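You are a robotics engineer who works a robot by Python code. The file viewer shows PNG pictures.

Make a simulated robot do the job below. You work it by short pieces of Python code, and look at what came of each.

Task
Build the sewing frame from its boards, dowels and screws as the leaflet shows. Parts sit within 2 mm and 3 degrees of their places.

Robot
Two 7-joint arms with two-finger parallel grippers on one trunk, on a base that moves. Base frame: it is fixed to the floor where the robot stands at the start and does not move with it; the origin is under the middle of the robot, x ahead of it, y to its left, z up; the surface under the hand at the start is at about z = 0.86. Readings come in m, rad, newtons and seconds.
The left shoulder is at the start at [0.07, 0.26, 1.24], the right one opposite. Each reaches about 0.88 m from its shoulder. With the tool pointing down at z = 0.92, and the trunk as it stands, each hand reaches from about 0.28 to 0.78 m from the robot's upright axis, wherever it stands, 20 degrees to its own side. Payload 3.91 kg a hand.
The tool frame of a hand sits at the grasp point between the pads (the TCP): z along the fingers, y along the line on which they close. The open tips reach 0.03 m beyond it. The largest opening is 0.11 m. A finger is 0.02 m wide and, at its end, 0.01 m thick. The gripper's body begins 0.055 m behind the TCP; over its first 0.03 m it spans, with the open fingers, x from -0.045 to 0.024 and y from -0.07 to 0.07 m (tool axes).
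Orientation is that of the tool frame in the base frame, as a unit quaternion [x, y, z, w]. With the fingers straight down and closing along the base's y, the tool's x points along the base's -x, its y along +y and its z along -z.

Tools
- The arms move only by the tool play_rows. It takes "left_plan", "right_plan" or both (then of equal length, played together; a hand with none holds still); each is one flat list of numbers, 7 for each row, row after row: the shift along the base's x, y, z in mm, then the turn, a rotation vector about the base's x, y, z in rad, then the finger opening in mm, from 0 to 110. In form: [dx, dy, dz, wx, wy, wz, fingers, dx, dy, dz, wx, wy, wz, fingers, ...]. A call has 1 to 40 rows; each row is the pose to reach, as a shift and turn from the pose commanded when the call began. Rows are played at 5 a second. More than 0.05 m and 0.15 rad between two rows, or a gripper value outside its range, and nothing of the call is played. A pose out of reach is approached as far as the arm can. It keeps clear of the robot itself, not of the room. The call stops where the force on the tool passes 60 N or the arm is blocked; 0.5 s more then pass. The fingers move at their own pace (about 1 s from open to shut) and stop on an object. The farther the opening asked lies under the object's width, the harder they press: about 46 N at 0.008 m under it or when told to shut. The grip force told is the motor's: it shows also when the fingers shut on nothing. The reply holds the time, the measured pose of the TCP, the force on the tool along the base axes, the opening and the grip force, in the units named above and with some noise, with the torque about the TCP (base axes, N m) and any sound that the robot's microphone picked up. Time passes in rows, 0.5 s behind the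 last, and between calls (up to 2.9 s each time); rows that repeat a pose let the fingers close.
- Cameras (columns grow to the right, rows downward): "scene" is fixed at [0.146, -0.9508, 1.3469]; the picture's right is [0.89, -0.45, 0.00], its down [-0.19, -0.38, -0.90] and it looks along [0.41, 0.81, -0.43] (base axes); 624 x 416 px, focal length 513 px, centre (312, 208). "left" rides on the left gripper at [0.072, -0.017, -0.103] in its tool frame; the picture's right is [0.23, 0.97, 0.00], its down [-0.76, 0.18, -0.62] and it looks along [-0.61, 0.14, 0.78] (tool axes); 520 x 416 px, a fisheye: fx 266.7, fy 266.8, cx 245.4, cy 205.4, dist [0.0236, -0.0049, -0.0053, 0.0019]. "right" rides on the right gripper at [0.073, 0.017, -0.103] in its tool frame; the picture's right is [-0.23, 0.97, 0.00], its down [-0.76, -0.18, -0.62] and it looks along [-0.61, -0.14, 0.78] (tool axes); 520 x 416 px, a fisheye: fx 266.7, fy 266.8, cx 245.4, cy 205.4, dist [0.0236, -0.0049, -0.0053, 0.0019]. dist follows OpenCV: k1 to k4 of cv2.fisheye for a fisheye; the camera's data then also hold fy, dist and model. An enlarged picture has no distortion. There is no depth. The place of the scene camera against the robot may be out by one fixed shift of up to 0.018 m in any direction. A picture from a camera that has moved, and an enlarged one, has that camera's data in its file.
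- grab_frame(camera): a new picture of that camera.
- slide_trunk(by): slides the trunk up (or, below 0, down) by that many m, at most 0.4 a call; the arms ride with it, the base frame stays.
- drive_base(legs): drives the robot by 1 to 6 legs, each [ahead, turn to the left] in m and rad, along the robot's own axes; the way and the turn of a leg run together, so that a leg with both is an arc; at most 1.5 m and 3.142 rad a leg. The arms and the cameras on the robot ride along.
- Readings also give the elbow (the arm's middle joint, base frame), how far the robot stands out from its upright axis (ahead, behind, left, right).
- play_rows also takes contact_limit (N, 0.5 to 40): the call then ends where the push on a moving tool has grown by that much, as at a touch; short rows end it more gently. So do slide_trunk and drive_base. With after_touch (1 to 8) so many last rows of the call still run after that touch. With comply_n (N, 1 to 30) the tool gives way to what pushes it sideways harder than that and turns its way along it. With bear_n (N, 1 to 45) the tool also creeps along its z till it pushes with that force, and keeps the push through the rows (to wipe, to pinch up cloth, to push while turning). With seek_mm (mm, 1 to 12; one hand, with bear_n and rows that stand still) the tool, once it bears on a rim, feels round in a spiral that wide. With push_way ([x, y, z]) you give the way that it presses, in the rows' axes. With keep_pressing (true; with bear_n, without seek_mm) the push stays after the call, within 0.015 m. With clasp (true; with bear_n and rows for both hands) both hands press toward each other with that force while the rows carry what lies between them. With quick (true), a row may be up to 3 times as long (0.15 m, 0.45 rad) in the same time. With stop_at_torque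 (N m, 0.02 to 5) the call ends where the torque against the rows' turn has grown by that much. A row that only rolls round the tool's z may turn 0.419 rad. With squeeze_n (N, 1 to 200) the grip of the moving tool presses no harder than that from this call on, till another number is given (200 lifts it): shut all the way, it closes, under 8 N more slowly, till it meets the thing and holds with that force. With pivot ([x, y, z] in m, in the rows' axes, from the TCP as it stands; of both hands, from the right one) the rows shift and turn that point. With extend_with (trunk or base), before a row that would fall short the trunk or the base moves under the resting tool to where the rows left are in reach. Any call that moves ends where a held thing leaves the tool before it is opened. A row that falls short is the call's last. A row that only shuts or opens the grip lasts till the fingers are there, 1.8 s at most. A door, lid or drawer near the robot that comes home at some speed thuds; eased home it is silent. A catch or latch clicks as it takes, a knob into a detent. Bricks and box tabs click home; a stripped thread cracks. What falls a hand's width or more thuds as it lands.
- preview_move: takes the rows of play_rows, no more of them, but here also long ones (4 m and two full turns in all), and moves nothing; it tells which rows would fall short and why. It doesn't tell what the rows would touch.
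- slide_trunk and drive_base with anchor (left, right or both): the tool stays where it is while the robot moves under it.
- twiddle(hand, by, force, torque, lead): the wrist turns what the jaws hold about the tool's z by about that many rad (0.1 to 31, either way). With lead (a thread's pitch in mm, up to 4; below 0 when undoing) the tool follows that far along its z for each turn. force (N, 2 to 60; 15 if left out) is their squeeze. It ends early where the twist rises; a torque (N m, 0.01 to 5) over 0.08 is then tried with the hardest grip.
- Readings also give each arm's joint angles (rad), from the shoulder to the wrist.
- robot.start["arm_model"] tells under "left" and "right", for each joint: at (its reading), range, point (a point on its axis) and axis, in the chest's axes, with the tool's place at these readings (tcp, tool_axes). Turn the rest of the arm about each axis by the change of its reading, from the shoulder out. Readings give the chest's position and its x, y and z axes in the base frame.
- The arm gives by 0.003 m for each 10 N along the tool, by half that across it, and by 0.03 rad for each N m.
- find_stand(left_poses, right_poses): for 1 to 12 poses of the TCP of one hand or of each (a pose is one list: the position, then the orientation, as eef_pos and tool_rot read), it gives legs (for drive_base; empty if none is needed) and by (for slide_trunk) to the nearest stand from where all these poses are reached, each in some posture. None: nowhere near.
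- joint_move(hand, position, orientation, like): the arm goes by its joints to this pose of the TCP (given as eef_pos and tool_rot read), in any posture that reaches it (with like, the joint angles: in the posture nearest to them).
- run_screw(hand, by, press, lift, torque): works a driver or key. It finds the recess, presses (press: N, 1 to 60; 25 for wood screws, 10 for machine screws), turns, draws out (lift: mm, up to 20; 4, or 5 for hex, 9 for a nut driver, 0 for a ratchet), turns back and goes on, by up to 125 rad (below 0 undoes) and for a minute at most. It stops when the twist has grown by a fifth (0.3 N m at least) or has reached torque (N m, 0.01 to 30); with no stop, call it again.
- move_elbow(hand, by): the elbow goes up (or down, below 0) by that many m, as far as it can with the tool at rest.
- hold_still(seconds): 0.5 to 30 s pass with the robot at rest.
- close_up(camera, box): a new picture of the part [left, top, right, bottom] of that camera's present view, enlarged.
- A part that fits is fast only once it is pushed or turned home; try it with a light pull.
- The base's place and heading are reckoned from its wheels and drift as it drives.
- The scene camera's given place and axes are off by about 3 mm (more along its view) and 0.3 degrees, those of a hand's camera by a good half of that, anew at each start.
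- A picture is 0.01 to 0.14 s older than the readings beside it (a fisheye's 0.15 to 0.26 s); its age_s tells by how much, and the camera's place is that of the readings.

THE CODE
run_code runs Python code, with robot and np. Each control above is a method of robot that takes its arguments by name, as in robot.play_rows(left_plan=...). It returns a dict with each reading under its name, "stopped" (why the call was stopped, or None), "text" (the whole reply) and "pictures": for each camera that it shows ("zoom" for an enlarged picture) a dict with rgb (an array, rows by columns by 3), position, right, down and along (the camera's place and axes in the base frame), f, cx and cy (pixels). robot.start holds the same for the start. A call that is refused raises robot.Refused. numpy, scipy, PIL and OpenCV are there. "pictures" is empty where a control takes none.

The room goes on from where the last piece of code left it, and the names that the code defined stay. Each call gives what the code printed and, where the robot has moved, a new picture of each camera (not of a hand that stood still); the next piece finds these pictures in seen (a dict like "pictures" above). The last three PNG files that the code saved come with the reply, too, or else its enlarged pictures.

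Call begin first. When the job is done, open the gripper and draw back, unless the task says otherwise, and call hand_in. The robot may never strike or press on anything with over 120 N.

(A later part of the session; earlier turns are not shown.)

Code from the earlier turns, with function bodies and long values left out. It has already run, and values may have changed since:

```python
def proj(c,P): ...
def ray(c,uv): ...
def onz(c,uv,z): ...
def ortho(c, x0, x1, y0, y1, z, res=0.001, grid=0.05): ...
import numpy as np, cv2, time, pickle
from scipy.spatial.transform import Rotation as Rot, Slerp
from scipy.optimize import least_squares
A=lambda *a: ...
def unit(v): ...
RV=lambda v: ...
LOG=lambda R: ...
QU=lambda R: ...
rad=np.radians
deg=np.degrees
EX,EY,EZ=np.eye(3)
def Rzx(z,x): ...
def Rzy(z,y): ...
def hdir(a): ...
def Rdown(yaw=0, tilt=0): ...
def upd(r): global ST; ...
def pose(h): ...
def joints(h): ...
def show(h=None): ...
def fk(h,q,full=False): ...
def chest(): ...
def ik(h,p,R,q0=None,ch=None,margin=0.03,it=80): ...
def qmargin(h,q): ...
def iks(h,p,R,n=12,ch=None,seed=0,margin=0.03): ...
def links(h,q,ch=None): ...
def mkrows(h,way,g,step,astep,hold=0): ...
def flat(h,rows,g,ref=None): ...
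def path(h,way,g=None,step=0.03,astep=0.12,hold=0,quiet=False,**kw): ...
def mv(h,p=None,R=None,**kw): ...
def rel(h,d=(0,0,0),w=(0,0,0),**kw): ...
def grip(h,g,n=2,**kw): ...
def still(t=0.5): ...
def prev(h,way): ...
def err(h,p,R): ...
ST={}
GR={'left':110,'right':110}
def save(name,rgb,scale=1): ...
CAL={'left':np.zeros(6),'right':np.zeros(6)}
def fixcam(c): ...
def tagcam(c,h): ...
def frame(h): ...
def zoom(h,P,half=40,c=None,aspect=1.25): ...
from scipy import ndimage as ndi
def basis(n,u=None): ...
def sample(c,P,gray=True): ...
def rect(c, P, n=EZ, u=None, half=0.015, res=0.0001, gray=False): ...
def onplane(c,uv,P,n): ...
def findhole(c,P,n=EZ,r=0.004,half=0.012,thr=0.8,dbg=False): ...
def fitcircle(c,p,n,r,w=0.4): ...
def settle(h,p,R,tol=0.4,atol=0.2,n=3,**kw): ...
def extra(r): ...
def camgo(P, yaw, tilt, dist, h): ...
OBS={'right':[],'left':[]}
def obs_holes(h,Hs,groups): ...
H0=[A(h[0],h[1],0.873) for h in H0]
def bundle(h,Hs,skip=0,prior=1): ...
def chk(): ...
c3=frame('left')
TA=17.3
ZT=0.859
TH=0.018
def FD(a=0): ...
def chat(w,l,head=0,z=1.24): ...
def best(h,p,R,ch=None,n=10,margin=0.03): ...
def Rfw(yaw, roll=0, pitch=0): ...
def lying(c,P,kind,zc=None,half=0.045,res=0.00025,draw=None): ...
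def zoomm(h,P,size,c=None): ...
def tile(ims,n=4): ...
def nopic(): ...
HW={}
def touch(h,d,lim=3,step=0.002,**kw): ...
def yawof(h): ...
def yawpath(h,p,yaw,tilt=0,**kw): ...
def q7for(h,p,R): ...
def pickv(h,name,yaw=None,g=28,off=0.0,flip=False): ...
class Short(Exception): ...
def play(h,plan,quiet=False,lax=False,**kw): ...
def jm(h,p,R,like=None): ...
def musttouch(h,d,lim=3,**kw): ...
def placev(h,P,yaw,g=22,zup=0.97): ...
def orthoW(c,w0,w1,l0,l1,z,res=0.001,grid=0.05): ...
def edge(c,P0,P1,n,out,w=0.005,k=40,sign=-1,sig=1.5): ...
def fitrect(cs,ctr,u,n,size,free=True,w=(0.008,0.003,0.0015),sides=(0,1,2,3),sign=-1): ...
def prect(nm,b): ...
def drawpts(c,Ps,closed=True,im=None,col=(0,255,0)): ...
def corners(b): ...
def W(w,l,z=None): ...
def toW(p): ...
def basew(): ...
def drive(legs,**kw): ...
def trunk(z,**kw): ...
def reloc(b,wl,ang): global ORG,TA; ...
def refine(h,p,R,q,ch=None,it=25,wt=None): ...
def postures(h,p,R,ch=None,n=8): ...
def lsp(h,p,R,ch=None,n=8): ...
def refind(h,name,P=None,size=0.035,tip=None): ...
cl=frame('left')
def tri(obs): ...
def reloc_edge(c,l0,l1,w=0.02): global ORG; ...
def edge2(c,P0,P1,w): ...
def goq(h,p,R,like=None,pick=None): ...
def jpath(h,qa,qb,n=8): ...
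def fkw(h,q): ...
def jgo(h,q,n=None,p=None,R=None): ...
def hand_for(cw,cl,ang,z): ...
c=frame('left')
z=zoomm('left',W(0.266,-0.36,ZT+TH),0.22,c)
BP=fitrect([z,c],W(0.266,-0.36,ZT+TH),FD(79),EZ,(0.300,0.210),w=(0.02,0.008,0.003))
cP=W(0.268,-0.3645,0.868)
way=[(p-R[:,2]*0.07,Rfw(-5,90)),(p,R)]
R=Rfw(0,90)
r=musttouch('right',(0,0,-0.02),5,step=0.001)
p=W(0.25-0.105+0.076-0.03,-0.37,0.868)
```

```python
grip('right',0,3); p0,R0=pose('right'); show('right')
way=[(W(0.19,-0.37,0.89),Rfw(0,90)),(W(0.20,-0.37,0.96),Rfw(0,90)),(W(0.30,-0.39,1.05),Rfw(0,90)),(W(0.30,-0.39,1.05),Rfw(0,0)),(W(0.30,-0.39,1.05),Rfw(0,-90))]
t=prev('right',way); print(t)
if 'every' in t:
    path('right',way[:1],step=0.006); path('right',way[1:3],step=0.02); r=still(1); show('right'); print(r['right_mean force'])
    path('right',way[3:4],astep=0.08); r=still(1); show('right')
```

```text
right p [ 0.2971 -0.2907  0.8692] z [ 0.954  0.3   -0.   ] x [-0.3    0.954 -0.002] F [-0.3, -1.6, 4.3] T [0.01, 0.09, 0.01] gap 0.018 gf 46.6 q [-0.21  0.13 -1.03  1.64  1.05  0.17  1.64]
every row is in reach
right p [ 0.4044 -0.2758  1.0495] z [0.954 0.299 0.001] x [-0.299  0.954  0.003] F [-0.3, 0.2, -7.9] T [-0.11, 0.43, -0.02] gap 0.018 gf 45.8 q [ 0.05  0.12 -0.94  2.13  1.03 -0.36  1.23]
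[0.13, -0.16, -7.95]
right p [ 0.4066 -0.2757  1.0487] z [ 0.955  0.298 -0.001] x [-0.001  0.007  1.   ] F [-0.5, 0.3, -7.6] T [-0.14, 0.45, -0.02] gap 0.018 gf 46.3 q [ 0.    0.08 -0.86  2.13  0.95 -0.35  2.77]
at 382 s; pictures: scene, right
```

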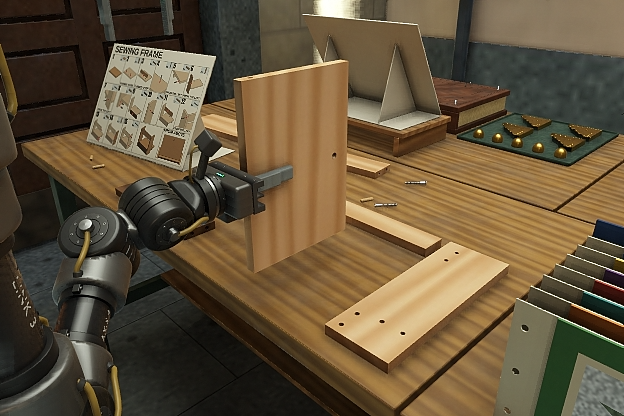

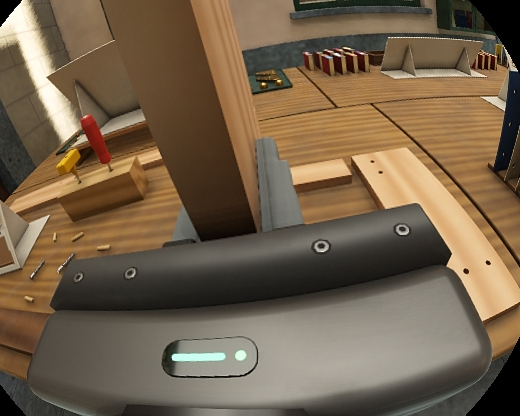

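```python
P1=W(0.30,-0.39,1.05)
path('right',[(P1,Rfw(0,90)),(P1,Rfw(0,180)),(P1,Rfw(0,-90))],astep=0.1); still(0.6); show('right')
way=[(W(0.20,-0.37,0.96),Rfw(0,-90)),(W(0.184,-0.37,0.885),Rfw(0,-90))]
path('right',way,step=0.015); print(settle('right',W(0.184,-0.37,0.880),Rfw(0,-90),1.0,0.3,2)); show('right')
r=musttouch('right',(0,0,-0.02),5,step=0.001); r=still(0.6); show('right'); print(r['right_mean force'],toW(pose('right')[0]))
mv('left',W(0.33,-0.27,1.15),Rdown(TA-90),lax=True); still(0.5); show('left')
```

```text
right p [ 0.4057 -0.2768  1.0506] z [0.954 0.299 0.003] x [ 0.299 -0.954 -0.011] F [0.2, -0.1, -7.7] T [-0.15, 0.43, -0.01] gap 0.018 gf 46.0 q [ 0.14  0.18 -1.08  2.13  1.2  -0.38 -1.9 ]
(array([-0.0527,  0.3716, -1.6   ]), array([-0.0654,  0.0479,  0.229 ]))
right p [ 0.2892 -0.2931  0.8816] z [0.955 0.298 0.001] x [ 0.298 -0.955 -0.001] F [0.7, -0.6, -8.2] T [-0.14, 0.44, 0.0] gap 0.018 gf 45.6 q [-0.17  0.17 -1.13  1.69  1.16  0.12 -1.51]
right p [ 0.2886 -0.2922  0.8682] z [0.954 0.298 0.008] x [ 0.298 -0.954  0.001] F [0.4, 0.5, -1.6] T [-0.09, 0.24, 0.01] gap 0.018 gf 46.1 q [-0.16  0.16 -1.14  1.63  1.17  0.14 -1.46]
[-0.26, 0.08, -2.39] [ 0.1836 -0.3693  0.8682]
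left p [ 0.3996 -0.1531  1.1512] z [-0.001 -0.002 -1.   ] x [-0.302  0.953 -0.001] F [-0.6, 0.0, 0.4] T [-0.03, 0.01, -0.02] gap 0.1097 gf 0.0 q [ 2.08 -0.04 -2.07  1.54 -1.06  0.52  1.59]
at 406 s; pictures: scene, right, left
```

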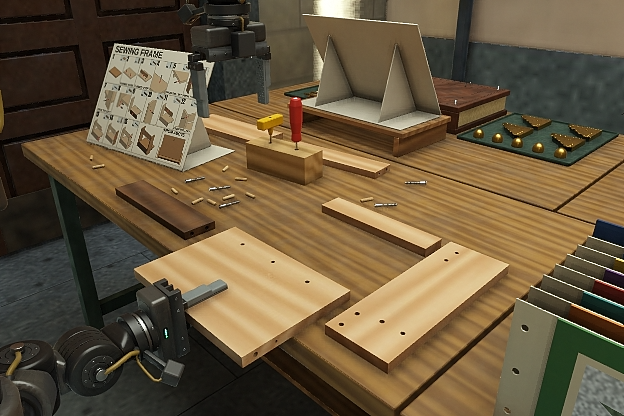

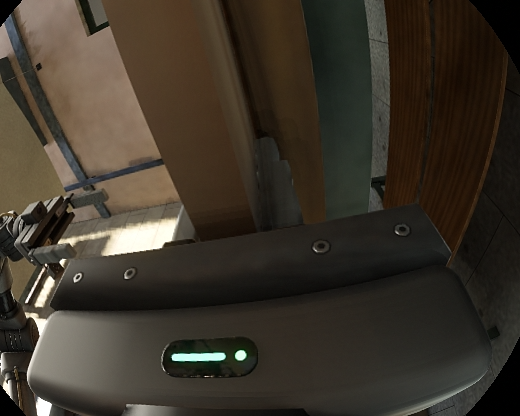

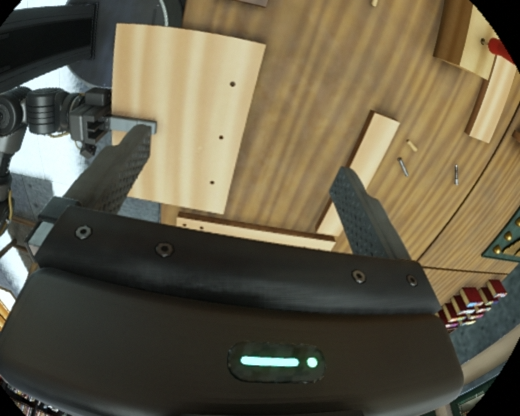

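```python
c=frame('left'); z=zoomm('left',W(0.243,-0.37,ZT+TH),0.2,c)
BP=fitrect([z,c],W(0.243,-0.37,ZT+TH),FD(90),EZ,(0.300,0.210),w=(0.02,0.008,0.003)); prect('P',BP)
HP=[]
for uv in [(232.5,84),(220.5,137),(212.5,182)]:
    P=onz(c,A(uv),ZT+TH); zz=zoomm('left',P,0.03,c); f=findhole(zz,P); HP.append(f['p'])
    print(toW(f['p']),round((f['p']-BP['p'])@BP['u']*1000,2),round((f['p']-BP['p'])@BP['v']*1000,2),round(f['r']*2000,2))
R=Rdown(TA-60,30); p=HP[0]-R[:,2]*0.07; mv('left',p+EZ*0.05,R); mv('left',p,R); still(1); show('left')
def probe():
    c=frame('left'); z=zoomm('left',HP[0],0.015,c); f=findhole(z,HP[0]); pt=pose('left')[0]
    return toW(pt)[:2]*1000,(toW(pt)-toW(f['p']))[:2]*1000,pt[2]*1000,f['r']*2000
b=probe()
for d in [(1,0),(1,0),(1,0),(-1,0),(-1,0),(-1,0),(0,1),(0,1),(0,1),(0,-1),(0,-1),(0,-1)]:
    v=FD()*d[0]+FD(90)*d[1]; play('left',list(v)+[0,0,0,GR['left']]); still(0.5); a=probe()
    print(d,'read',(a[0]-b[0]).round(2),'seen',(a[1]-b[1]).round(2),'dz',round(a[2]-b[2],2),round(a[3],3)); b=a
nopic()
```

```text
P [ 0.2416 -0.3696  0.877 ] ang 90.11 size [302.7 211.7] [56, 32, 26, 58]
[ 0.3153 -0.2836  0.877 ] 85.84 -73.84 7.89
[ 0.3155 -0.3689  0.877 ] 0.48 -73.9 7.27
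[ 0.3157 -0.4544  0.877 ] -85.03 -73.97 7.83
left p [ 0.3623 -0.1488  0.9385] z [ 0.369 -0.337 -0.867] x [-0.637  0.587 -0.499] F [-0.1, 0.9, 0.1] T [0.0, 0.0, 0.02] gap 0.1097 gf 0.1 q [ 1.51  0.31 -2.07  1.87 -0.58 -0.41  1.88]
(1, 0) read [0.75 0.39] seen [2.65 0.03] dz 0.5 7.844
(1, 0) read [0.91 0.24] seen [0.83 0.21] dz -0.7 7.845
(1, 0) read [ 2.25 -0.19] seen [0.93 1.14] dz -0.5 7.939
(-1, 0) read [0.13 0.07] seen [0.09 0.11] dz 0.0 7.946
(-1, 0) read [-2.51 -0.99] seen [-3.24 -1.06] dz 0.0 7.956
(-1, 0) read [-1.87  0.38] seen [-2.32 -0.36] dz -0.4 7.945
(0, 1) read [0.54 1.72] seen [2.89 2.7 ] dz 0.0 7.902
(0, 1) read [0.54 0.04] seen [ 0.9 -1.1] dz 0.7 7.872
(0, 1) read [-0.76  2.23] seen [-1.47  2.02] dz -2.1 7.901
(0, -1) read [ 1.25 -3.33] seen [ 1.25 -2.8 ] dz 1.6 7.873
(0, -1) read [-0.57  0.18] seen [-2.19  0.35] dz -0.3 7.937
(0, -1) read [-0.2 -1.3] seen [-0.09 -0.29] dz 0.7 7.961
at 421 s; pictures: scene, left
```

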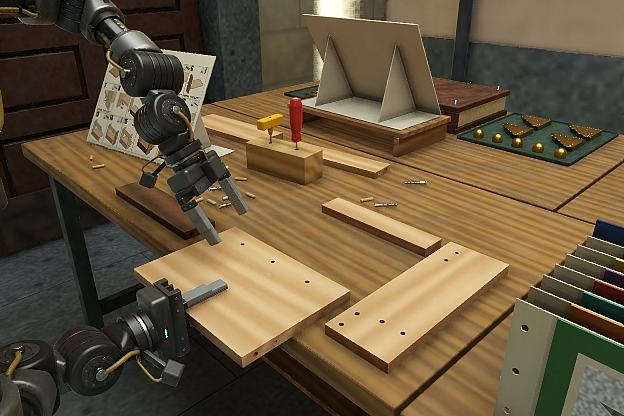

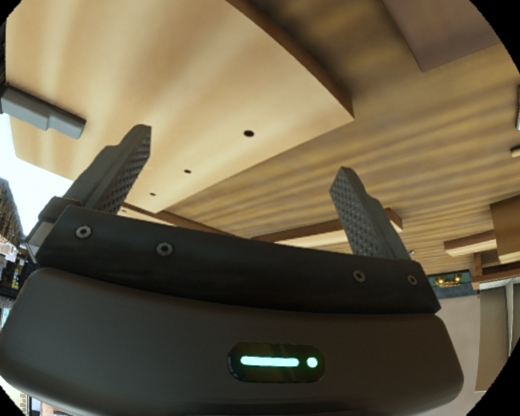

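```python
lib=r'''
ALPHA=50
def Rpick(a,al=None):
    al=rad(ALPHA if al is None else al); f=FD(a)
    return Rzx(f*np.sin(al)-EZ*np.cos(al),f*np.cos(al)+EZ*np.sin(al))
CORN=A(-0.010,0,0.030)
def rollpath(h,p,R,**kw):
    """to pose (p,R), rolling about the tool the way that joint 7 allows"""
    p0,R0=pose(h); z0,z1=R0[:,2],R[:,2]; ax=np.cross(z0,z1); s=np.linalg.norm(ax)
    sw=ax/(s+1e-12)*np.arctan2(s,z0@z1); Rm=RV(sw)@R0
    ro=np.arctan2(np.cross(Rm[:,0],R[:,0])@z1,Rm[:,0]@R[:,0])
    sg=1 if h=='right' else -1
    def way(ro):
        n=max(1,int(abs(ro)//0.8)+1,int(np.linalg.norm(sw)//0.8)+1)
        return [(p0+(A(p)-p0)*i/n,RV(sw*i/n)@R0@RV(EZ*ro*i/n)) for i in range(1,n+1)]
    def sim(ro):
        q=joints(h); m=9
        for pp,RR in way(ro):
            q,e=ik(h,pp,RR,q,margin=0.0); m=min(m,3.0-abs(q[6]),1-e*300)
        return m
    c=[ro]+([ro-2*np.pi*np.sign(ro)] if abs(ro)>0.5 else [])
    ms=[sim(x) for x in c]
    ro=c[0] if (ms[0]>0.15 or ms[0]>=max(ms)) else c[1]
    return path(h,way(ro),**kw)
'''
open('lib15.py','w').write(lib); exec(lib)
mv('left',W(0.33,-0.2,1.05))
o=HW['d7']; P=W(0.378,-0.038,0.863); R=Rpick(8.5)
rollpath('left',W(0.36,-0.06,1.05),R,g=20); show('left')
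p=P-FD(8.5)*0.04+EZ*0.04-R@CORN; mv('left',p,R); still(0.6); show('left'); print(toW(A(ST['left_elbow'])))
o=refind('left','d7',P); save('z0.png',o['im'])
```

```text
left p [0.3633 0.0573 1.0477] z [ 0.688  0.336 -0.644] x [0.579 0.282 0.765] F [-0.4, -0.8, -0.6] T [0.01, -0.01, -0.02] gap 0.0197 gf 0.0 q [ 1.79  0.29 -2.31  2.15 -1.28 -0.97  0.53]
left p [0.3229 0.0571 0.9328] z [ 0.687  0.336 -0.644] x [0.578 0.284 0.765] F [-0.8, -0.1, 0.0] T [-0.01, 0.0, -0.01] gap 0.0197 gf 0.0 q [ 1.5   0.28 -2.4   2.02 -1.23 -1.23  0.52]
[0.2451 0.0649 1.2823]
d7 [ 0.3785 -0.0388  0.863 ] 8.5 0.62
at 430 s; pictures: scene, left, z0.png
```

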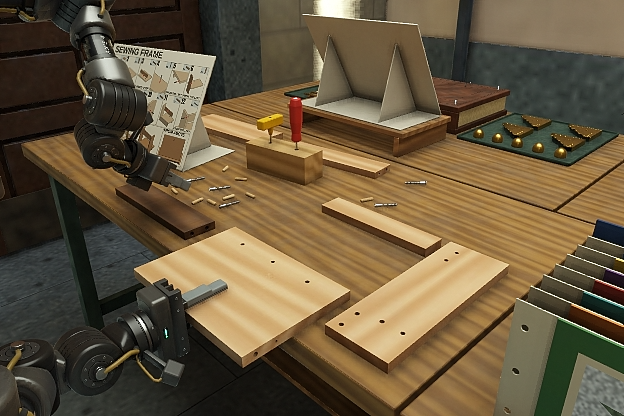

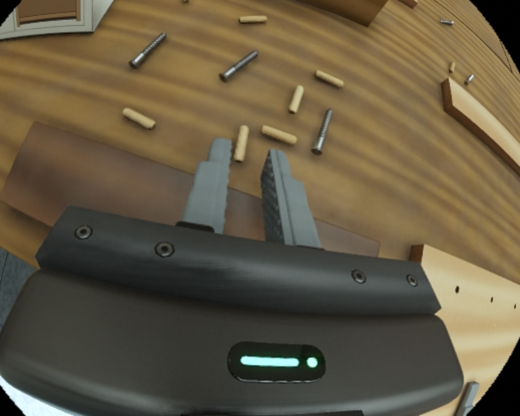

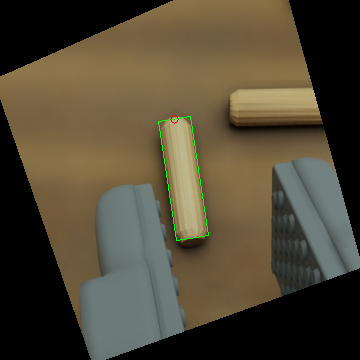

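```python
def intool(h,P): p,R=pose(h); return R.T@(A(P)-p)
R=Rpick(o['a']); cpt=o['p']-o['d']*0.009; cpt[2]=ZT
mv('left',cpt+EZ*0.025-R@CORN,R,step=0.015); mv('left',cpt+EZ*0.005-R@CORN,R,step=0.006,contact_limit=4,hold=1); 
print(settle('left',cpt+EZ*0.005-R@CORN,R,1.0,0.6,2))
r=musttouch('left',(0,0,-0.012),2,step=0.001); still(0.5); p,R=pose('left'); print('corner',toW(p+R@CORN)); show('left')
o=refind('left','d7'); print('s of corner',((p+R@CORN-o['p'])@o['d']+0.015)*1000,'side',intool('left',o['p'])*1000); 
z=zoomm('left',o['p'],0.025); save('z0.png',z['rgb'])
```

```text
(array([-0.3018,  0.8226,  0.8441]), array([-0.4076,  0.039 ,  0.3551]))
corner [ 0.3706 -0.0403  0.8601]
left p [0.3528 0.0705 0.887 ] z [ 0.69   0.337 -0.64 ] x [0.578 0.275 0.768] F [-0.2, 0.8, 0.3] T [0.0, -0.02, -0.01] gap 0.0197 gf 0.2 q [ 1.38  0.47 -2.35  1.84 -0.42 -1.23 -0.41]
d7 [ 0.379  -0.0403  0.863 ] 8.5 0.57
s of corner 6.712926154676452 side [-2.4712  1.1136 34.5205]
at 436 s; pictures: scene, left, z0.png
```

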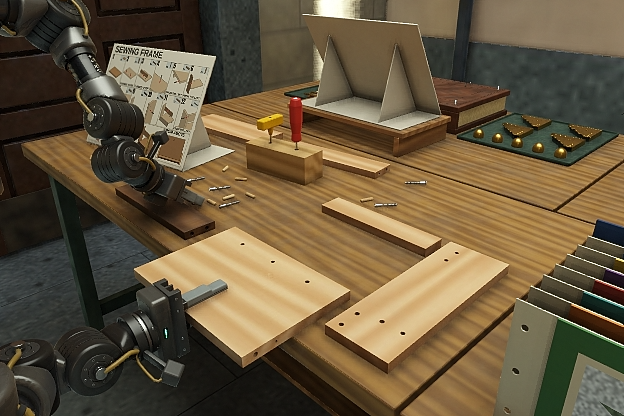

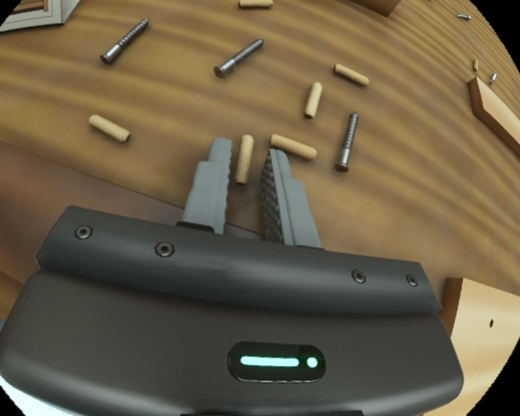

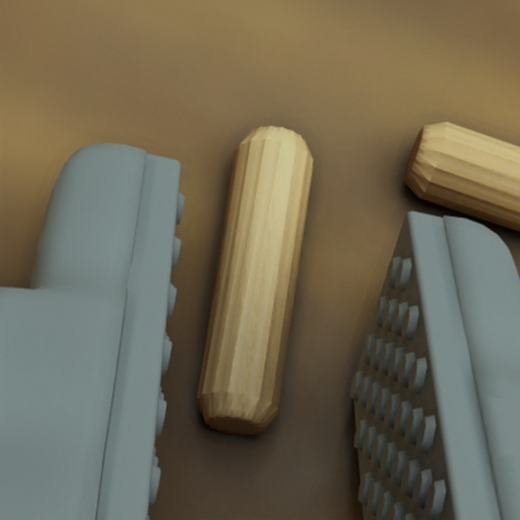

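```python
grip('left',0,2); show('left'); p,R=pose('left'); DIN=R.T@o['d']
rel('left',(0,0,0.06),step=0.012); still(0.6); show('left')
p,R=pose('left'); z=zoomm('left',p+R@A(-0.002,0,0.035),0.022); save('z0.png',z['rgb'],1.5); print(DIN)
```

```text
left p [0.353  0.0704 0.887 ] z [ 0.693  0.333 -0.639] x [0.577 0.275 0.769] F [-0.2, -0.7, 1.5] T [-0.02, 0.0, -0.01] gap 0.006 gf 46.4 q [ 1.38  0.46 -2.35  1.84 -0.42 -1.23 -0.41]
left p [0.3505 0.0688 0.9469] z [ 0.69   0.335 -0.642] x [0.579 0.276 0.767] F [0.9, 0.5, 0.0] T [-0.02, 0.05, 0.02] gap 0.006 gf 46.0 q [ 1.29  0.6  -1.93  1.98 -0.92 -1.28 -0.31]
[ 0.6392 -0.008   0.769 ]
at 439 s; pictures: scene, left, z0.png
```

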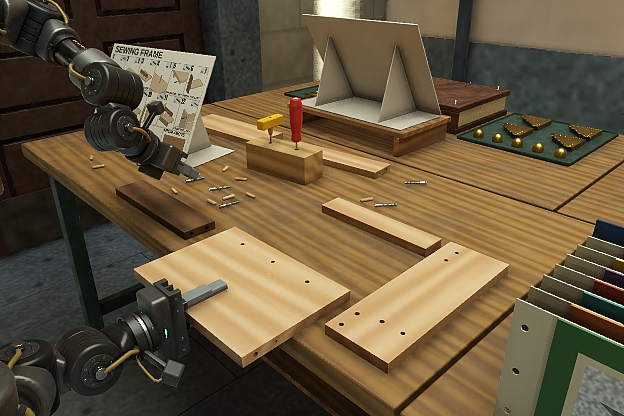

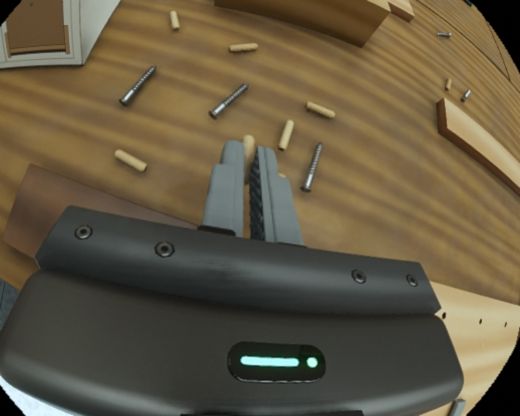

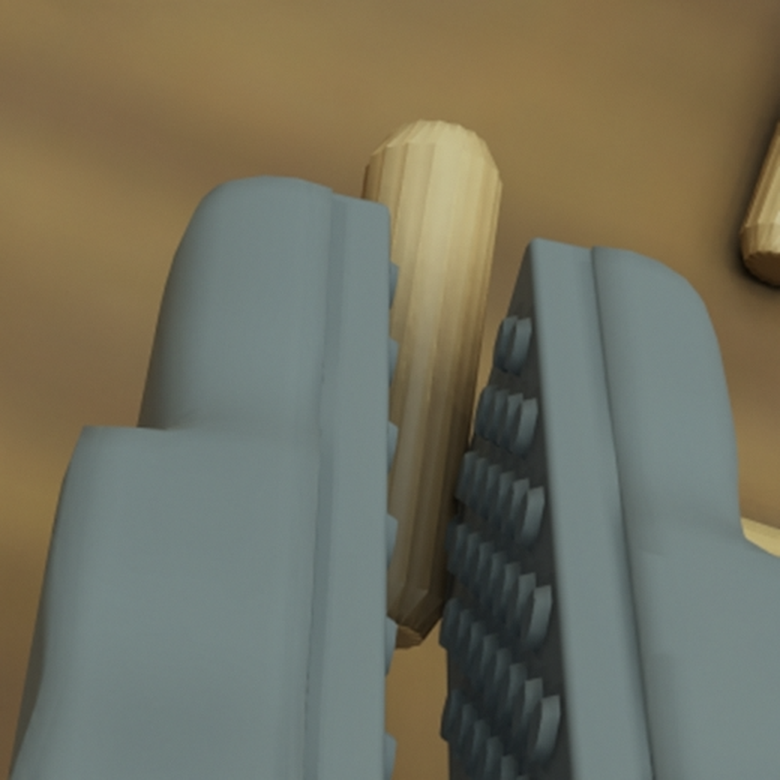

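```python
lib=r'''
def cylpts(tip,d,r,L,ch=0.0012,chl=0.002):
    u,v,n=basis(d); th=np.linspace(0,2*np.pi,48,endpoint=False); C=np.cos(th)[:,None]*u+np.sin(th)[:,None]*v
    return np.vstack([tip+C*(r-ch),tip-n*chl+C*r,tip-n*(L-chl)+C*r,tip-n*L+C*(r-ch)])
def drawcyl(c,tip,d,r=0.004,L=0.03,im=None,col=(0,255,0),**kw):
    im=np.ascontiguousarray(c['rgb']).copy() if im is None else im
    uv=proj(c,cylpts(tip,d,r,L,**kw)); hull=cv2.convexHull(np.round((uv-0.5)*16).astype(np.int32))
    cv2.polylines(im,[hull],True,col,1,cv2.LINE_AA,4); return im
def circ(P,n,r):
    u,v,n=basis(n); th=np.linspace(0,2*np.pi,24,endpoint=False); return A(P)+r*(np.cos(th)[:,None]*u+np.sin(th)[:,None]*v)
def Rins(a,din):
    """orientation with heading a (table frame) that turns din straight down"""
    return Rdown(TA+a,deg(np.arctan2(din[0],din[2])))
'''
open('lib16.py','w').write(lib); exec(lib)
TIN=A(-0.0025,0.0,0.0345)+0.015*A(DIN[0],0,DIN[2])
im0=drawcyl(z,p+R@TIN,R@DIN)
R=Rins(-55,DIN); 
mv('left',W(0.36,-0.08,1.0))
rollpath('left',HP[0]+EZ*0.08-R@TIN,R); mv('left',HP[0]+EZ*0.010-R@TIN,R,step=0.015); still(0.8); show('left')
p,R=pose('left'); z=zoomm('left',HP[0]+EZ*0.006,0.02); f=findhole(z,HP[0]); print(f)
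im=drawcyl(z,p+R@TIN,R@DIN); 
if f: im=drawpts(z,circ(f['p'],EZ,f['r']),im=im); print('hole-tip',(toW(f['p'])-toW(p+R@TIN))*1000)
save('z0.png',tile([im0,im]),1.2)
```

```text
left p [ 0.3673 -0.1557  0.9281] z [ 0.516 -0.386 -0.765] x [-0.607  0.464 -0.645] F [0.8, -0.8, 1.4] T [-0.01, 0.0, 0.02] gap 0.006 gf 46.2 q [ 1.1   0.46 -1.66  1.86 -0.57 -0.64  1.53]
None
at 447 s; pictures: scene, left, z0.png
```

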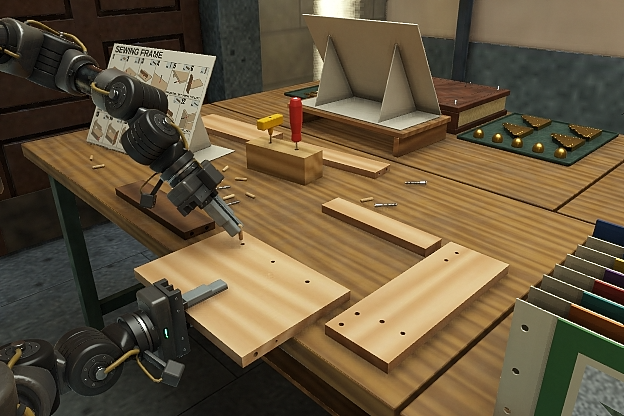

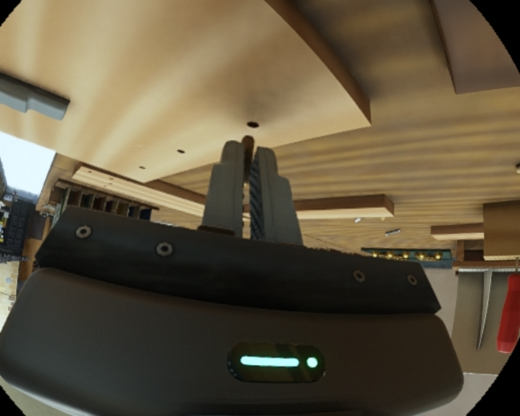

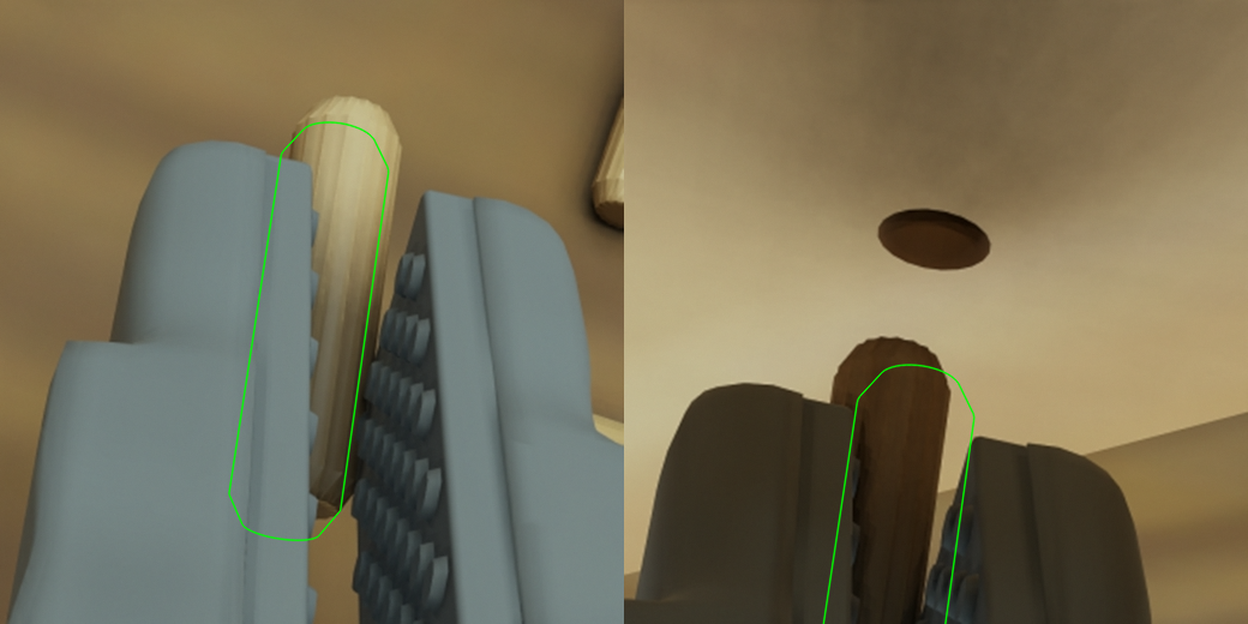

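```python
def camtool(c): return (c['Rt'].T@(c['raw'][0]-c['pt'])*1000).round(2),(c['Rt'].T@c['raw'][3]).round(4),(c['Rt'].T@c['raw'][1]).round(4)
for nm,c_ in [('now',z),('zz',zz),('cl',cl),('c3',c3)]:
    print(nm,camtool(c_),'world off',((c_['raw'][0]-c_['pt']-c_['Rt']@A(0.072,-0.017,-0.103))*1000).round(2),c_['Rt'][:,0].round(2))
print()
seen_=set()
for i,c_,uv in OBS['right']:
    k=tuple(c_['pt'])
    if k in seen_: continue
    seen_.add(k); print(camtool(c_),'world off',((c_['raw'][0]-c_['pt']-c_['Rt']@A(0.073,0.017,-0.103))*1000).round(2),c_['Rt'][:,0].round(2))
```

```text
now (array([  72.18,  -18.91, -102.19]), array([-0.6059,  0.1409,  0.7829]), array([0.2276, 0.9738, 0.0007])) world off [-0.84 -1.75 -0.75] [-0.61  0.46 -0.64]
zz (array([  72.22,  -17.96, -102.76]), array([-0.6049,  0.1427,  0.7834]), array([ 0.2288,  0.9734, -0.0007])) world off [-0.98 -0.08 -0.24] [-0.3   0.95 -0.  ]
cl (array([  71.97,  -18.14, -104.96]), array([-0.6053,  0.1418,  0.7832]), array([ 0.2266,  0.974 , -0.0014])) world off [-0.01 -1.14  1.96] [-1.    0.04  0.  ]
c3 (array([  73.05,  -17.95, -103.1 ]), array([-0.6074,  0.1414,  0.7816]), array([0.2273, 0.9739, 0.0006])) world off [-1.16 -0.82  0.11] [-0.99  0.12  0.  ]

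(array([  74.36,   17.55, -101.82]), array([-0.6067, -0.1427,  0.7819]), array([-0.2307,  0.9731, -0.0014])) world off [-1.46  0.18 -1.17] [-0.97 -0.26  0.01]
(array([  73.9 ,   16.8 , -102.98]), array([-0.6072, -0.1422,  0.7817]), array([-0.2267,  0.974 ,  0.0012])) world off [-0.82 -0.42 -0.02] [-0.97 -0.26 -0.01]
(array([  72.84,   17.08, -103.38]), array([-0.6068, -0.1439,  0.7817]), array([-0.2304,  0.9732,  0.0005])) world off [ 0.18 -0.02  0.38] [-0.82  0.57 -0.  ]
(array([  71.57,   18.51, -103.18]), array([-0.6053, -0.1407,  0.7835]), array([-0.2268,  0.9739, -0.0002])) world off [-0.59  1.99  0.19] [-0.5  -0.87 -0.  ]
(array([  72.25,   16.33, -104.27]), array([-0.607 , -0.1415,  0.782 ]), array([-0.2255,  0.9743,  0.0013])) world off [ 0.31 -0.61  1.47] [-0.88 -0.23 -0.42]
(array([  71.99,   15.86, -101.87]), array([-0.6061, -0.1395,  0.7831]), array([-0.2247,  0.9744, -0.0003])) world off [ 1.27 -0.83 -1.13] [-0.97 -0.26 -0.  ]
(array([  72.35,   18.09, -102.53]), array([-0.6087, -0.1396,  0.781 ]), array([-0.2256,  0.9742, -0.0019])) world off [ 1.22  0.48 -0.36] [-0.81  0.57 -0.17]
(array([  72.14,   17.79, -104.13]), array([-0.6057, -0.1426,  0.7828]), array([-0.2278,  0.9738,  0.0012])) world off [-0.55  0.65  1.39] [-0.45 -0.79 -0.43]
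at 447 s; pictures: none, as the robot has not moved
```

```python
NOM={'left':A(0.0722,-0.0175,-0.103),'right':A(0.0727,0.0172,-0.103)}
MODE=0
def fixcam(c):
    h=c.get('hand')
    if h is None: return c
    c=dict(c); Rt=c['Rt']; k=CAL[h]; dR=Rt@RV(k[3:])@Rt.T
    base=c['raw'][0]*(1-MODE)+MODE*(c['pt']+Rt@NOM[h])
    c['position']=base+Rt@k[:3]
    c['right'],c['down'],c['along']=[dR@v for v in c['raw'][1:]]
    return c
for MODE in (0,0.5,1):
    print(MODE); Hs_,res=bundle('right',H0,skip=6); print(Hs_[:,2])
CAL['right'][:]=0
```

```text
0
cal mm [ 0.8942  0.0034 -3.7375] deg [-0.2978 -0.2605  0.1279] rms 0.28264773854273845
[0.8759 0.8762 0.8762 0.8766 0.8768 0.8767]
0.5
cal mm [ 1.5919  1.0523 -2.2876] deg [ 0.011  -0.6128  0.144 ] rms 0.40895915661741755
[0.8762 0.8764 0.8767 0.8773 0.8778 0.878 ]
1
cal mm [ 2.3174  1.4239 -0.0086] deg [ 0.199  -1.0276  0.1484] rms 0.6660824776886576
[0.8756 0.876  0.8764 0.8771 0.8788 0.8793]
at 447 s; pictures: none, as the robot has not moved
```

```python
MODE=0
lib=r'''
NOM={'left':A(0.0722,-0.0175,-0.103),'right':A(0.0727,0.0172,-0.103)}
CAMR={'left':np.stack([A(0.2276,0.9738,0.0),A(-0.7619,0.178,-0.6226),A(-0.6061,0.1417,0.7827)],1),'right':np.stack([A(-0.2276,0.9738,0.0),A(-0.7619,-0.178,-0.6226),A(-0.6061,-0.1417,0.7827)],1)}
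def ctool(c):
    """tool pose as the picture's own camera data give it"""
    h=c['hand']; R=Rot.from_matrix(np.stack([c['right'],c['down'],c['along']],1)@CAMR[h].T).as_matrix()
    return c['position']-R@NOM[h],R
DIA={'d':0.00791,'t':0.0073,'p':0.00493,'c':0.01086}
def hole(c,P,kind='d',n=EZ,half=0.009,res=0.0002):
    r=DIA[kind]/2; im,G=rect(c,P,n,None,half+r+0.002,res,True)
    if np.isnan(im).mean()>0.7: return None
    F=np.log(np.where(np.isnan(im),np.nanmedian(im),im)+10).astype(np.float32)
    gy,gx=np.gradient(ndi.gaussian_filter(F,1.5)); m=np.hypot(gx,gy); k=np.tanh(m/0.015)/(m+1e-9); gx*=k; gy*=k
    N=int((r+0.001)/res); yy,xx=np.mgrid[-N:N+1,-N:N+1]*res; rr=np.hypot(xx,yy)+1e-9; ring=np.exp(-((rr-r)/0.0003)**2); ring/=ring.sum()
    s=cv2.filter2D(gx.astype(np.float32),-1,(ring*xx/rr).astype(np.float32))+cv2.filter2D(gy.astype(np.float32),-1,(ring*yy/rr).astype(np.float32))
    s[np.linalg.norm(G-P,axis=-1)>half]=-9; k=np.unravel_index(s.argmax(),s.shape)
    f=fitcircle(c,G[k],n,r,0.22)
    if f is None: return None
    f['score']=float(s[k]); f['p3']=c['position']+(f['p']-c['position'])*r/f['r']; f['kind']=kind
    return f
def phole(f): print('hole',toW(f['p']),'by size',toW(f['p3']),'dia',round(f['r']*2000,3),'score',round(f['score'],2),'res',round(f['res'],3))
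'''
open('lib17.py','w').write(lib); exec(lib)
f=hole(z,HP[0]); phole(f)
pc,Rc=ctool(z)
# silhouette points read from the picture (zoom pixels)
sil=(A([(885,337),(853,347),(838,368),(833,390),(915,341),(940,366),(950,392),(945,470),(938,540)])-A(624,0))/1.2
from scipy.spatial import ConvexHull
def sd(uv,pts):
    eq=ConvexHull(uv).equations; return (pts@eq[:,:2].T+eq[:,2]).max(1)
D0=unit(A(DIN[0],0,DIN[2])); E0=np.cross(EY,D0)
for fe in (0,1):
    s=least_squares(lambda x:np.r_[sd(proj(z,cylpts(pc+Rc@(TIN+D0*x[0]+EY*x[1]+E0*x[2]*fe),Rc@D0,0.004,0.03)),sil),x[2]*10],np.zeros(3),x_scale=0.001,diff_step=None)
    print(s.x*1000,s.fun.round(1))
    T_=pc+Rc@(TIN+D0*s.x[0]+EY*s.x[1]+E0*s.x[2]*fe); print('hole3-tip',(toW(f['p3'])-toW(T_))*1000, toW(T_))
```

```text
hole [ 0.3143 -0.2836  0.877 ] by size [ 0.3144 -0.2837  0.877 ] dia 7.906 score 1.0 res 0.022
[ 1.2864 -0.067   0.    ] [-0.5  3.6  0.8  1.  -0.3 -2.2 -2.5  3.   5.9  0. ]
hole3-tip [ 1.3637  0.2599 -9.4007] [ 0.313  -0.2839  0.8864]
[-2.7533 -1.0208  7.5551] [ 0.5  2.6 -0.4 -2.3  0.9 -2.2 -3.8  0.9  3.8  0.1]
hole3-tip [  6.5354  -5.3687 -13.3859] [ 0.3078 -0.2783  0.8903]
at 447 s; pictures: none, as the robot has not moved
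```

```python
TIN=TIN+D0*0.0013
def tipnow(h='left',P=None,size=0.02):
    c=frame(h); pc,Rc=ctool(c); return pc+Rc@TIN
d=f['p3']-tipnow(); 
rel('left',(d[0],d[1],-0.005),step=0.003); still(0.5); print(toW(tipnow())-toW(f['p3']))
r=touch('left',(0,0,-0.013),4,step=0.001); print(r['stopped'] is not None); r=still(0.5); show('left'); print(r['left_mean force'],(toW(tipnow())-toW(f['p3']))*1000)
z=zoomm('left',f['p3']+EZ*0.004,0.02); save('z0.png',z['rgb'])
z=zoomm('scene',f['p3']+A(0.02,0.03,0.03),0.05); save('z1.png',z['rgb'])
```

```text
[ 0.0024 -0.0008  0.0047]
True
left p [ 0.3705 -0.1571  0.9141] z [ 0.508 -0.387 -0.769] x [-0.61   0.468 -0.639] F [-1.1, -1.4, -0.2] T [0.05, -0.01, -0.03] gap 0.006 gf 46.3 q [ 1.07  0.45 -1.67  1.82 -0.55 -0.62  1.49]
[-1.06, -1.17, -0.73] [ 2.0963  0.1195 -3.7193]
at 451 s; pictures: scene, left, z0.png, z1.png
```

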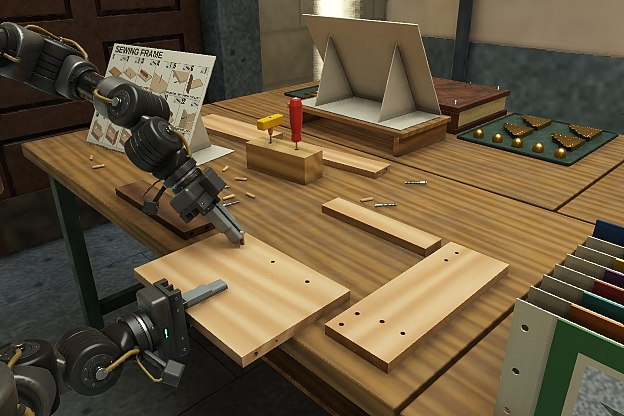

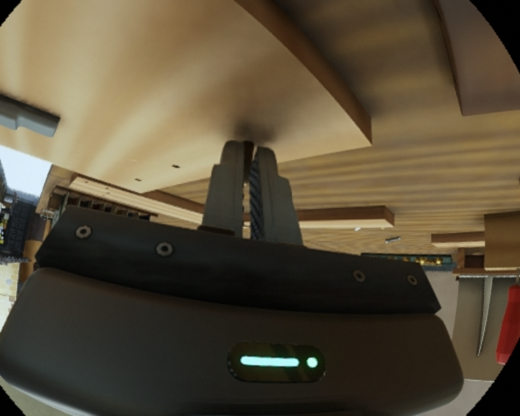

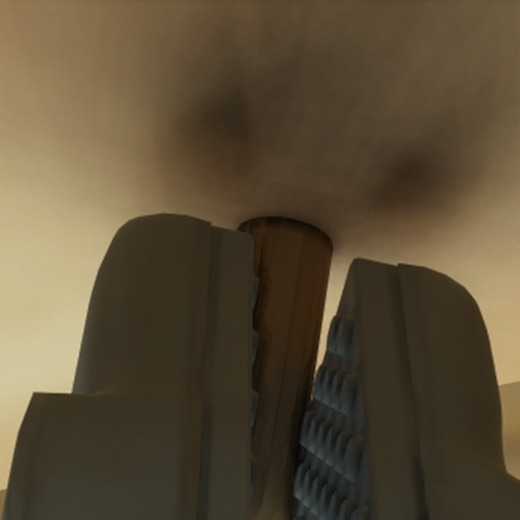

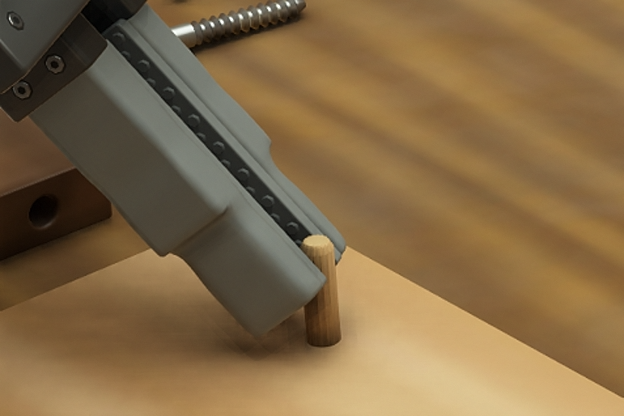

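```python
def bear(h,n,rows=6,way=(0,0,-1),**kw):
    r=play(h,[0,0,0,0,0,0,GR[h]]*rows,bear_n=n,push_way=[float(x) for x in way],**kw); return r
for n in (8,14,22):
    r=bear('left',n,8); show('left'); print(r.get('left_mean force'),(toW(tipnow())-toW(f['p3']))*1000)
z=zoomm('scene',f['p3']+A(0.02,0.03,0.03),0.05); save('z1.png',z['rgb'])
```

```text
left p [ 0.3706 -0.155   0.9115] z [ 0.514 -0.392 -0.763] x [-0.606  0.464 -0.646] F [-0.7, -1.3, 7.6] T [-0.1, -0.08, -0.02] gap 0.006 gf 45.7 q [ 1.06  0.45 -1.67  1.81 -0.52 -0.61  1.46]
[0.04, -0.97, 6.55] [ 1.67   -0.6973 -7.1419]
left p [ 0.37   -0.1565  0.9085] z [ 0.52  -0.394 -0.758] x [-0.602  0.46  -0.652] F [-3.5, 1.5, 15.6] T [-0.2, -0.15, -0.01] gap 0.006 gf 45.6 q [ 1.05  0.45 -1.67  1.8  -0.5  -0.61  1.44]
[-1.78, -0.69, 11.01] [ 1.5294 -0.5826 -9.1441]
left p [ 0.3698 -0.1562  0.9067] z [ 0.517 -0.397 -0.758] x [-0.602  0.461 -0.652] F [-4.9, 2.1, 22.8] T [-0.27, -0.22, -0.07] gap 0.006 gf 46.8 q [ 1.05  0.45 -1.67  1.8  -0.5  -0.61  1.44]
[-4.67, 1.1, 20.41] [ 1.1236 -1.306  -9.2116]
at 457 s; pictures: scene, left, z1.png
```

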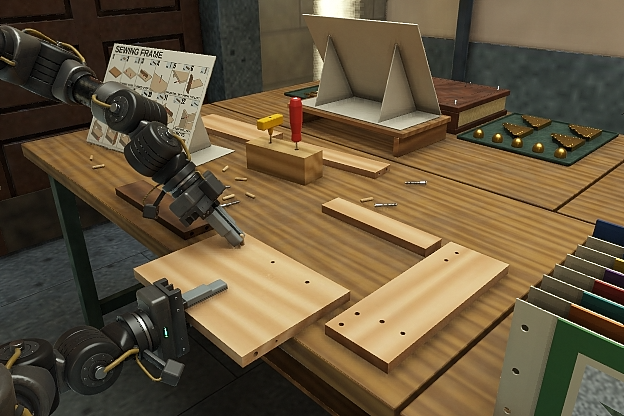

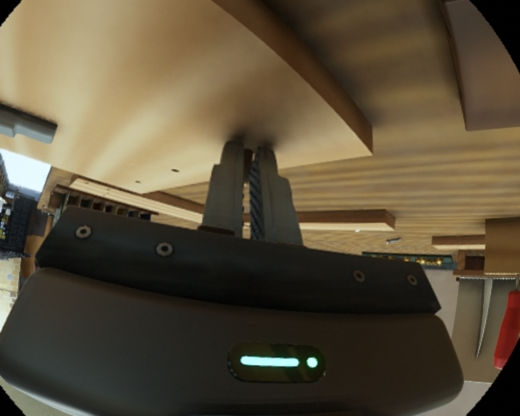

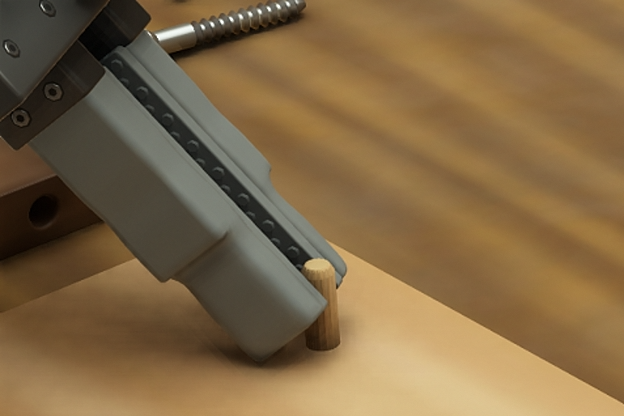

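```python
r=still(0.5); print(r['left_mean force'])
r=bear('left',2,6); show('left'); print((toW(tipnow())-toW(f['p3']))*1000)
grip('left',18,2); rel('left',(0,0,0.04),step=0.01); grip('left',0,2)
Hh=f['p3'].copy(); Hh[2]=ZT+TH
R=Rdown(TA-55,0); top=Hh+EZ*0.020
mv('left',top+EZ*(0.03+0.025),R); mv('left',top+EZ*(0.03+0.008),R,step=0.008); still(0.6)
c=frame('left'); pc,Rc=ctool(c); print((toW(pc+Rc@A(0,0,0.03))-toW(top))*1000)
z=zoomm('scene',f['p3']+A(0.02,0.03,0.04),0.05); save('z1.png',z['rgb'])
z=zoomm('left',top,0.025); save('z0.png',drawcyl(z,Hh-EZ*0.01,-EZ))
```

```text
[-4.48, 0.96, 20.74]
left p [ 0.37   -0.1563  0.9072] z [ 0.512 -0.391 -0.765] x [-0.608  0.464 -0.644] F [-1.0, -1.6, 3.9] T [-0.16, -0.06, -0.05] gap 0.006 gf 46.5 q [ 1.05  0.45 -1.66  1.8  -0.52 -0.61  1.46]
[  1.2707   0.1326 -10.9165]
[-2.2085  1.705   9.2515]
at 464 s; pictures: scene, left, z1.png, z0.png
```

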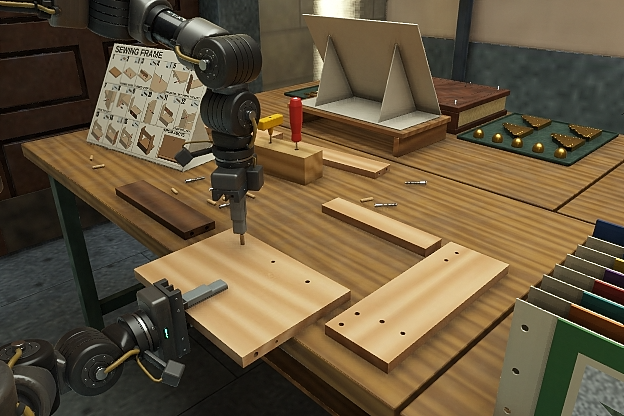

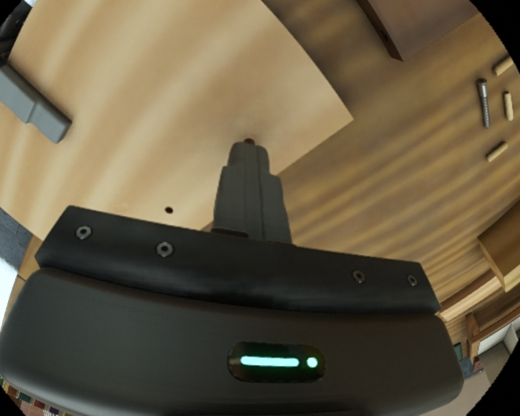

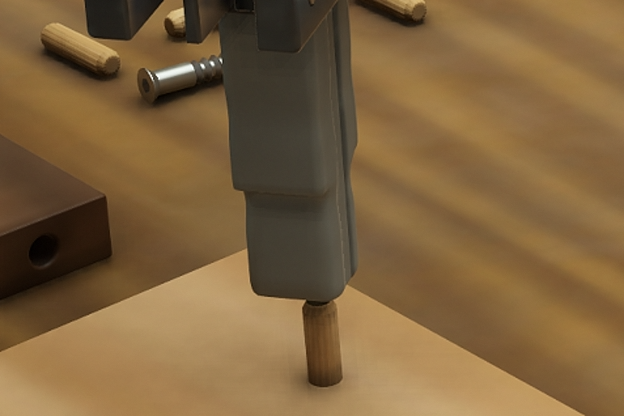

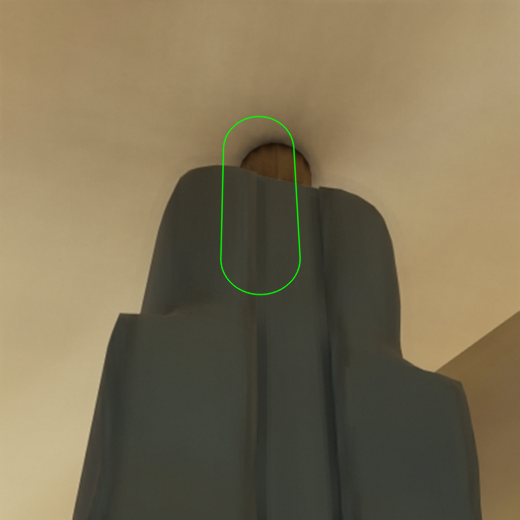

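```python
zb=z0=zoomm('scene',f['p3']+A(0.02,0.03,0.035),0.03)
rel('left',FD()*0.001-FD(90)*0.002)
musttouch('left',(0,0,-0.015),3,step=0.001); show('left'); z_0=pose('left')[0][2]
for n in (15,30):
    r=bear('left',n,8); show('left')
r=bear('left',2,6); show('left')
rel('left',(0,0,0.03),step=0.008); still(0.5)
za=zoomm('scene',f['p3']+A(0.02,0.03,0.035),0.03); save('z0.png',tile([zb['rgb'],za['rgb']]))
```

```text
left p [ 0.3907 -0.1736  0.9295] z [ 0.001  0.004 -1.   ] x [-0.794  0.608  0.001] F [-1.2, -0.5, 2.4] T [-0.04, 0.04, 0.0] gap 0.0002 gf 34.4 q [ 1.44 -0.08 -1.91  1.29 -1.22 -0.04  1.99]
left p [ 0.3896 -0.1733  0.9278] z [ 0.006  0.004 -1.   ] x [-0.794  0.608 -0.002] F [1.2, 1.6, 15.7] T [0.04, -0.06, 0.01] gap 0.0002 gf 34.1 q [ 1.44 -0.08 -1.91  1.28 -1.22 -0.04  1.98]
left p [ 0.3885 -0.1745  0.9255] z [ 0.006  0.004 -1.   ] x [-0.794  0.608 -0.002] F [-2.3, -1.2, 32.1] T [0.04, 0.06, 0.05] gap 0.0002 gf 34.3 q [ 1.43 -0.08 -1.91  1.27 -1.22 -0.04  1.98]
left p [ 0.3887 -0.1742  0.9273] z [ 0.001  0.004 -1.   ] x [-0.793  0.61   0.001] F [-0.1, -1.3, 2.6] T [-0.02, -0.01, -0.01] gap 0.0002 gf 34.1 q [ 1.44 -0.08 -1.91  1.29 -1.22 -0.04  1.98]
at 474 s; pictures: scene, left, z0.png
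```

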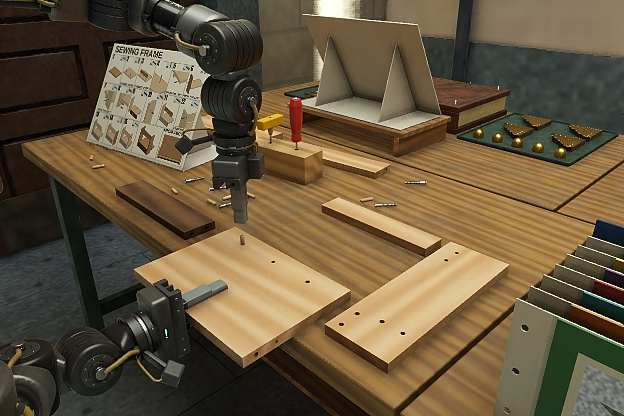

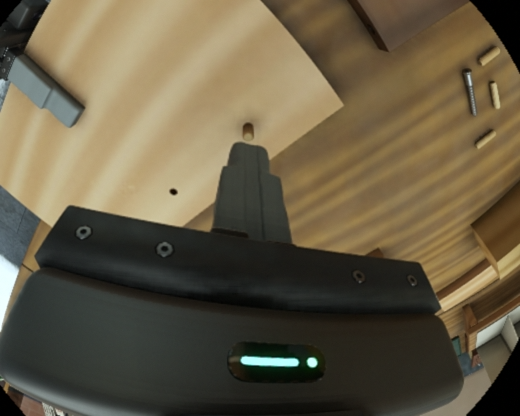

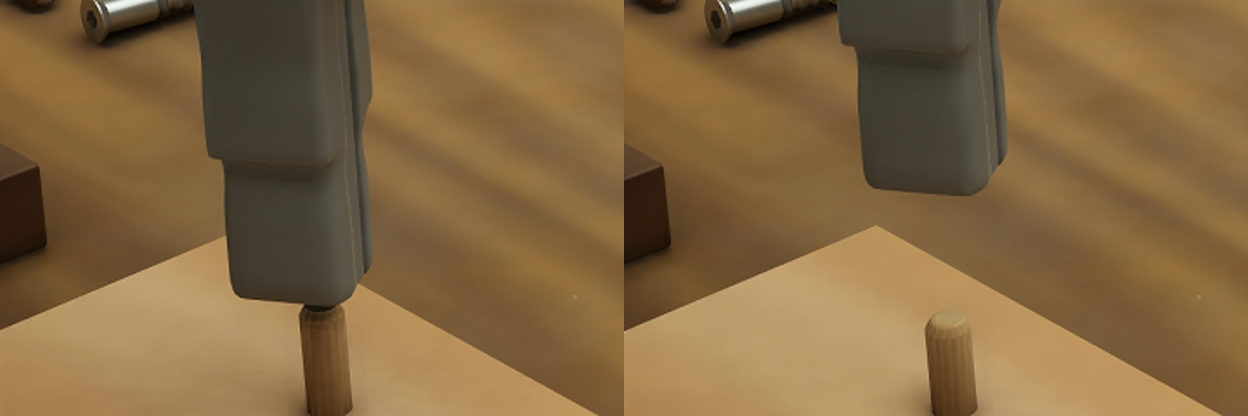

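```python
rel('left',FD(-55)*0.02+EZ*0.0); still(0.6)
z=zoomm('left',Hh+EZ*0.01,0.016); 
zs=zoomm('scene',f['p3']+A(0.02,0.03,0.022),0.02)
save('z0.png',z['rgb'],1.5); save('z1.png',zs['rgb'],1.5)
```

```text
at 475 s; pictures: scene, left, z0.png, z1.png
```

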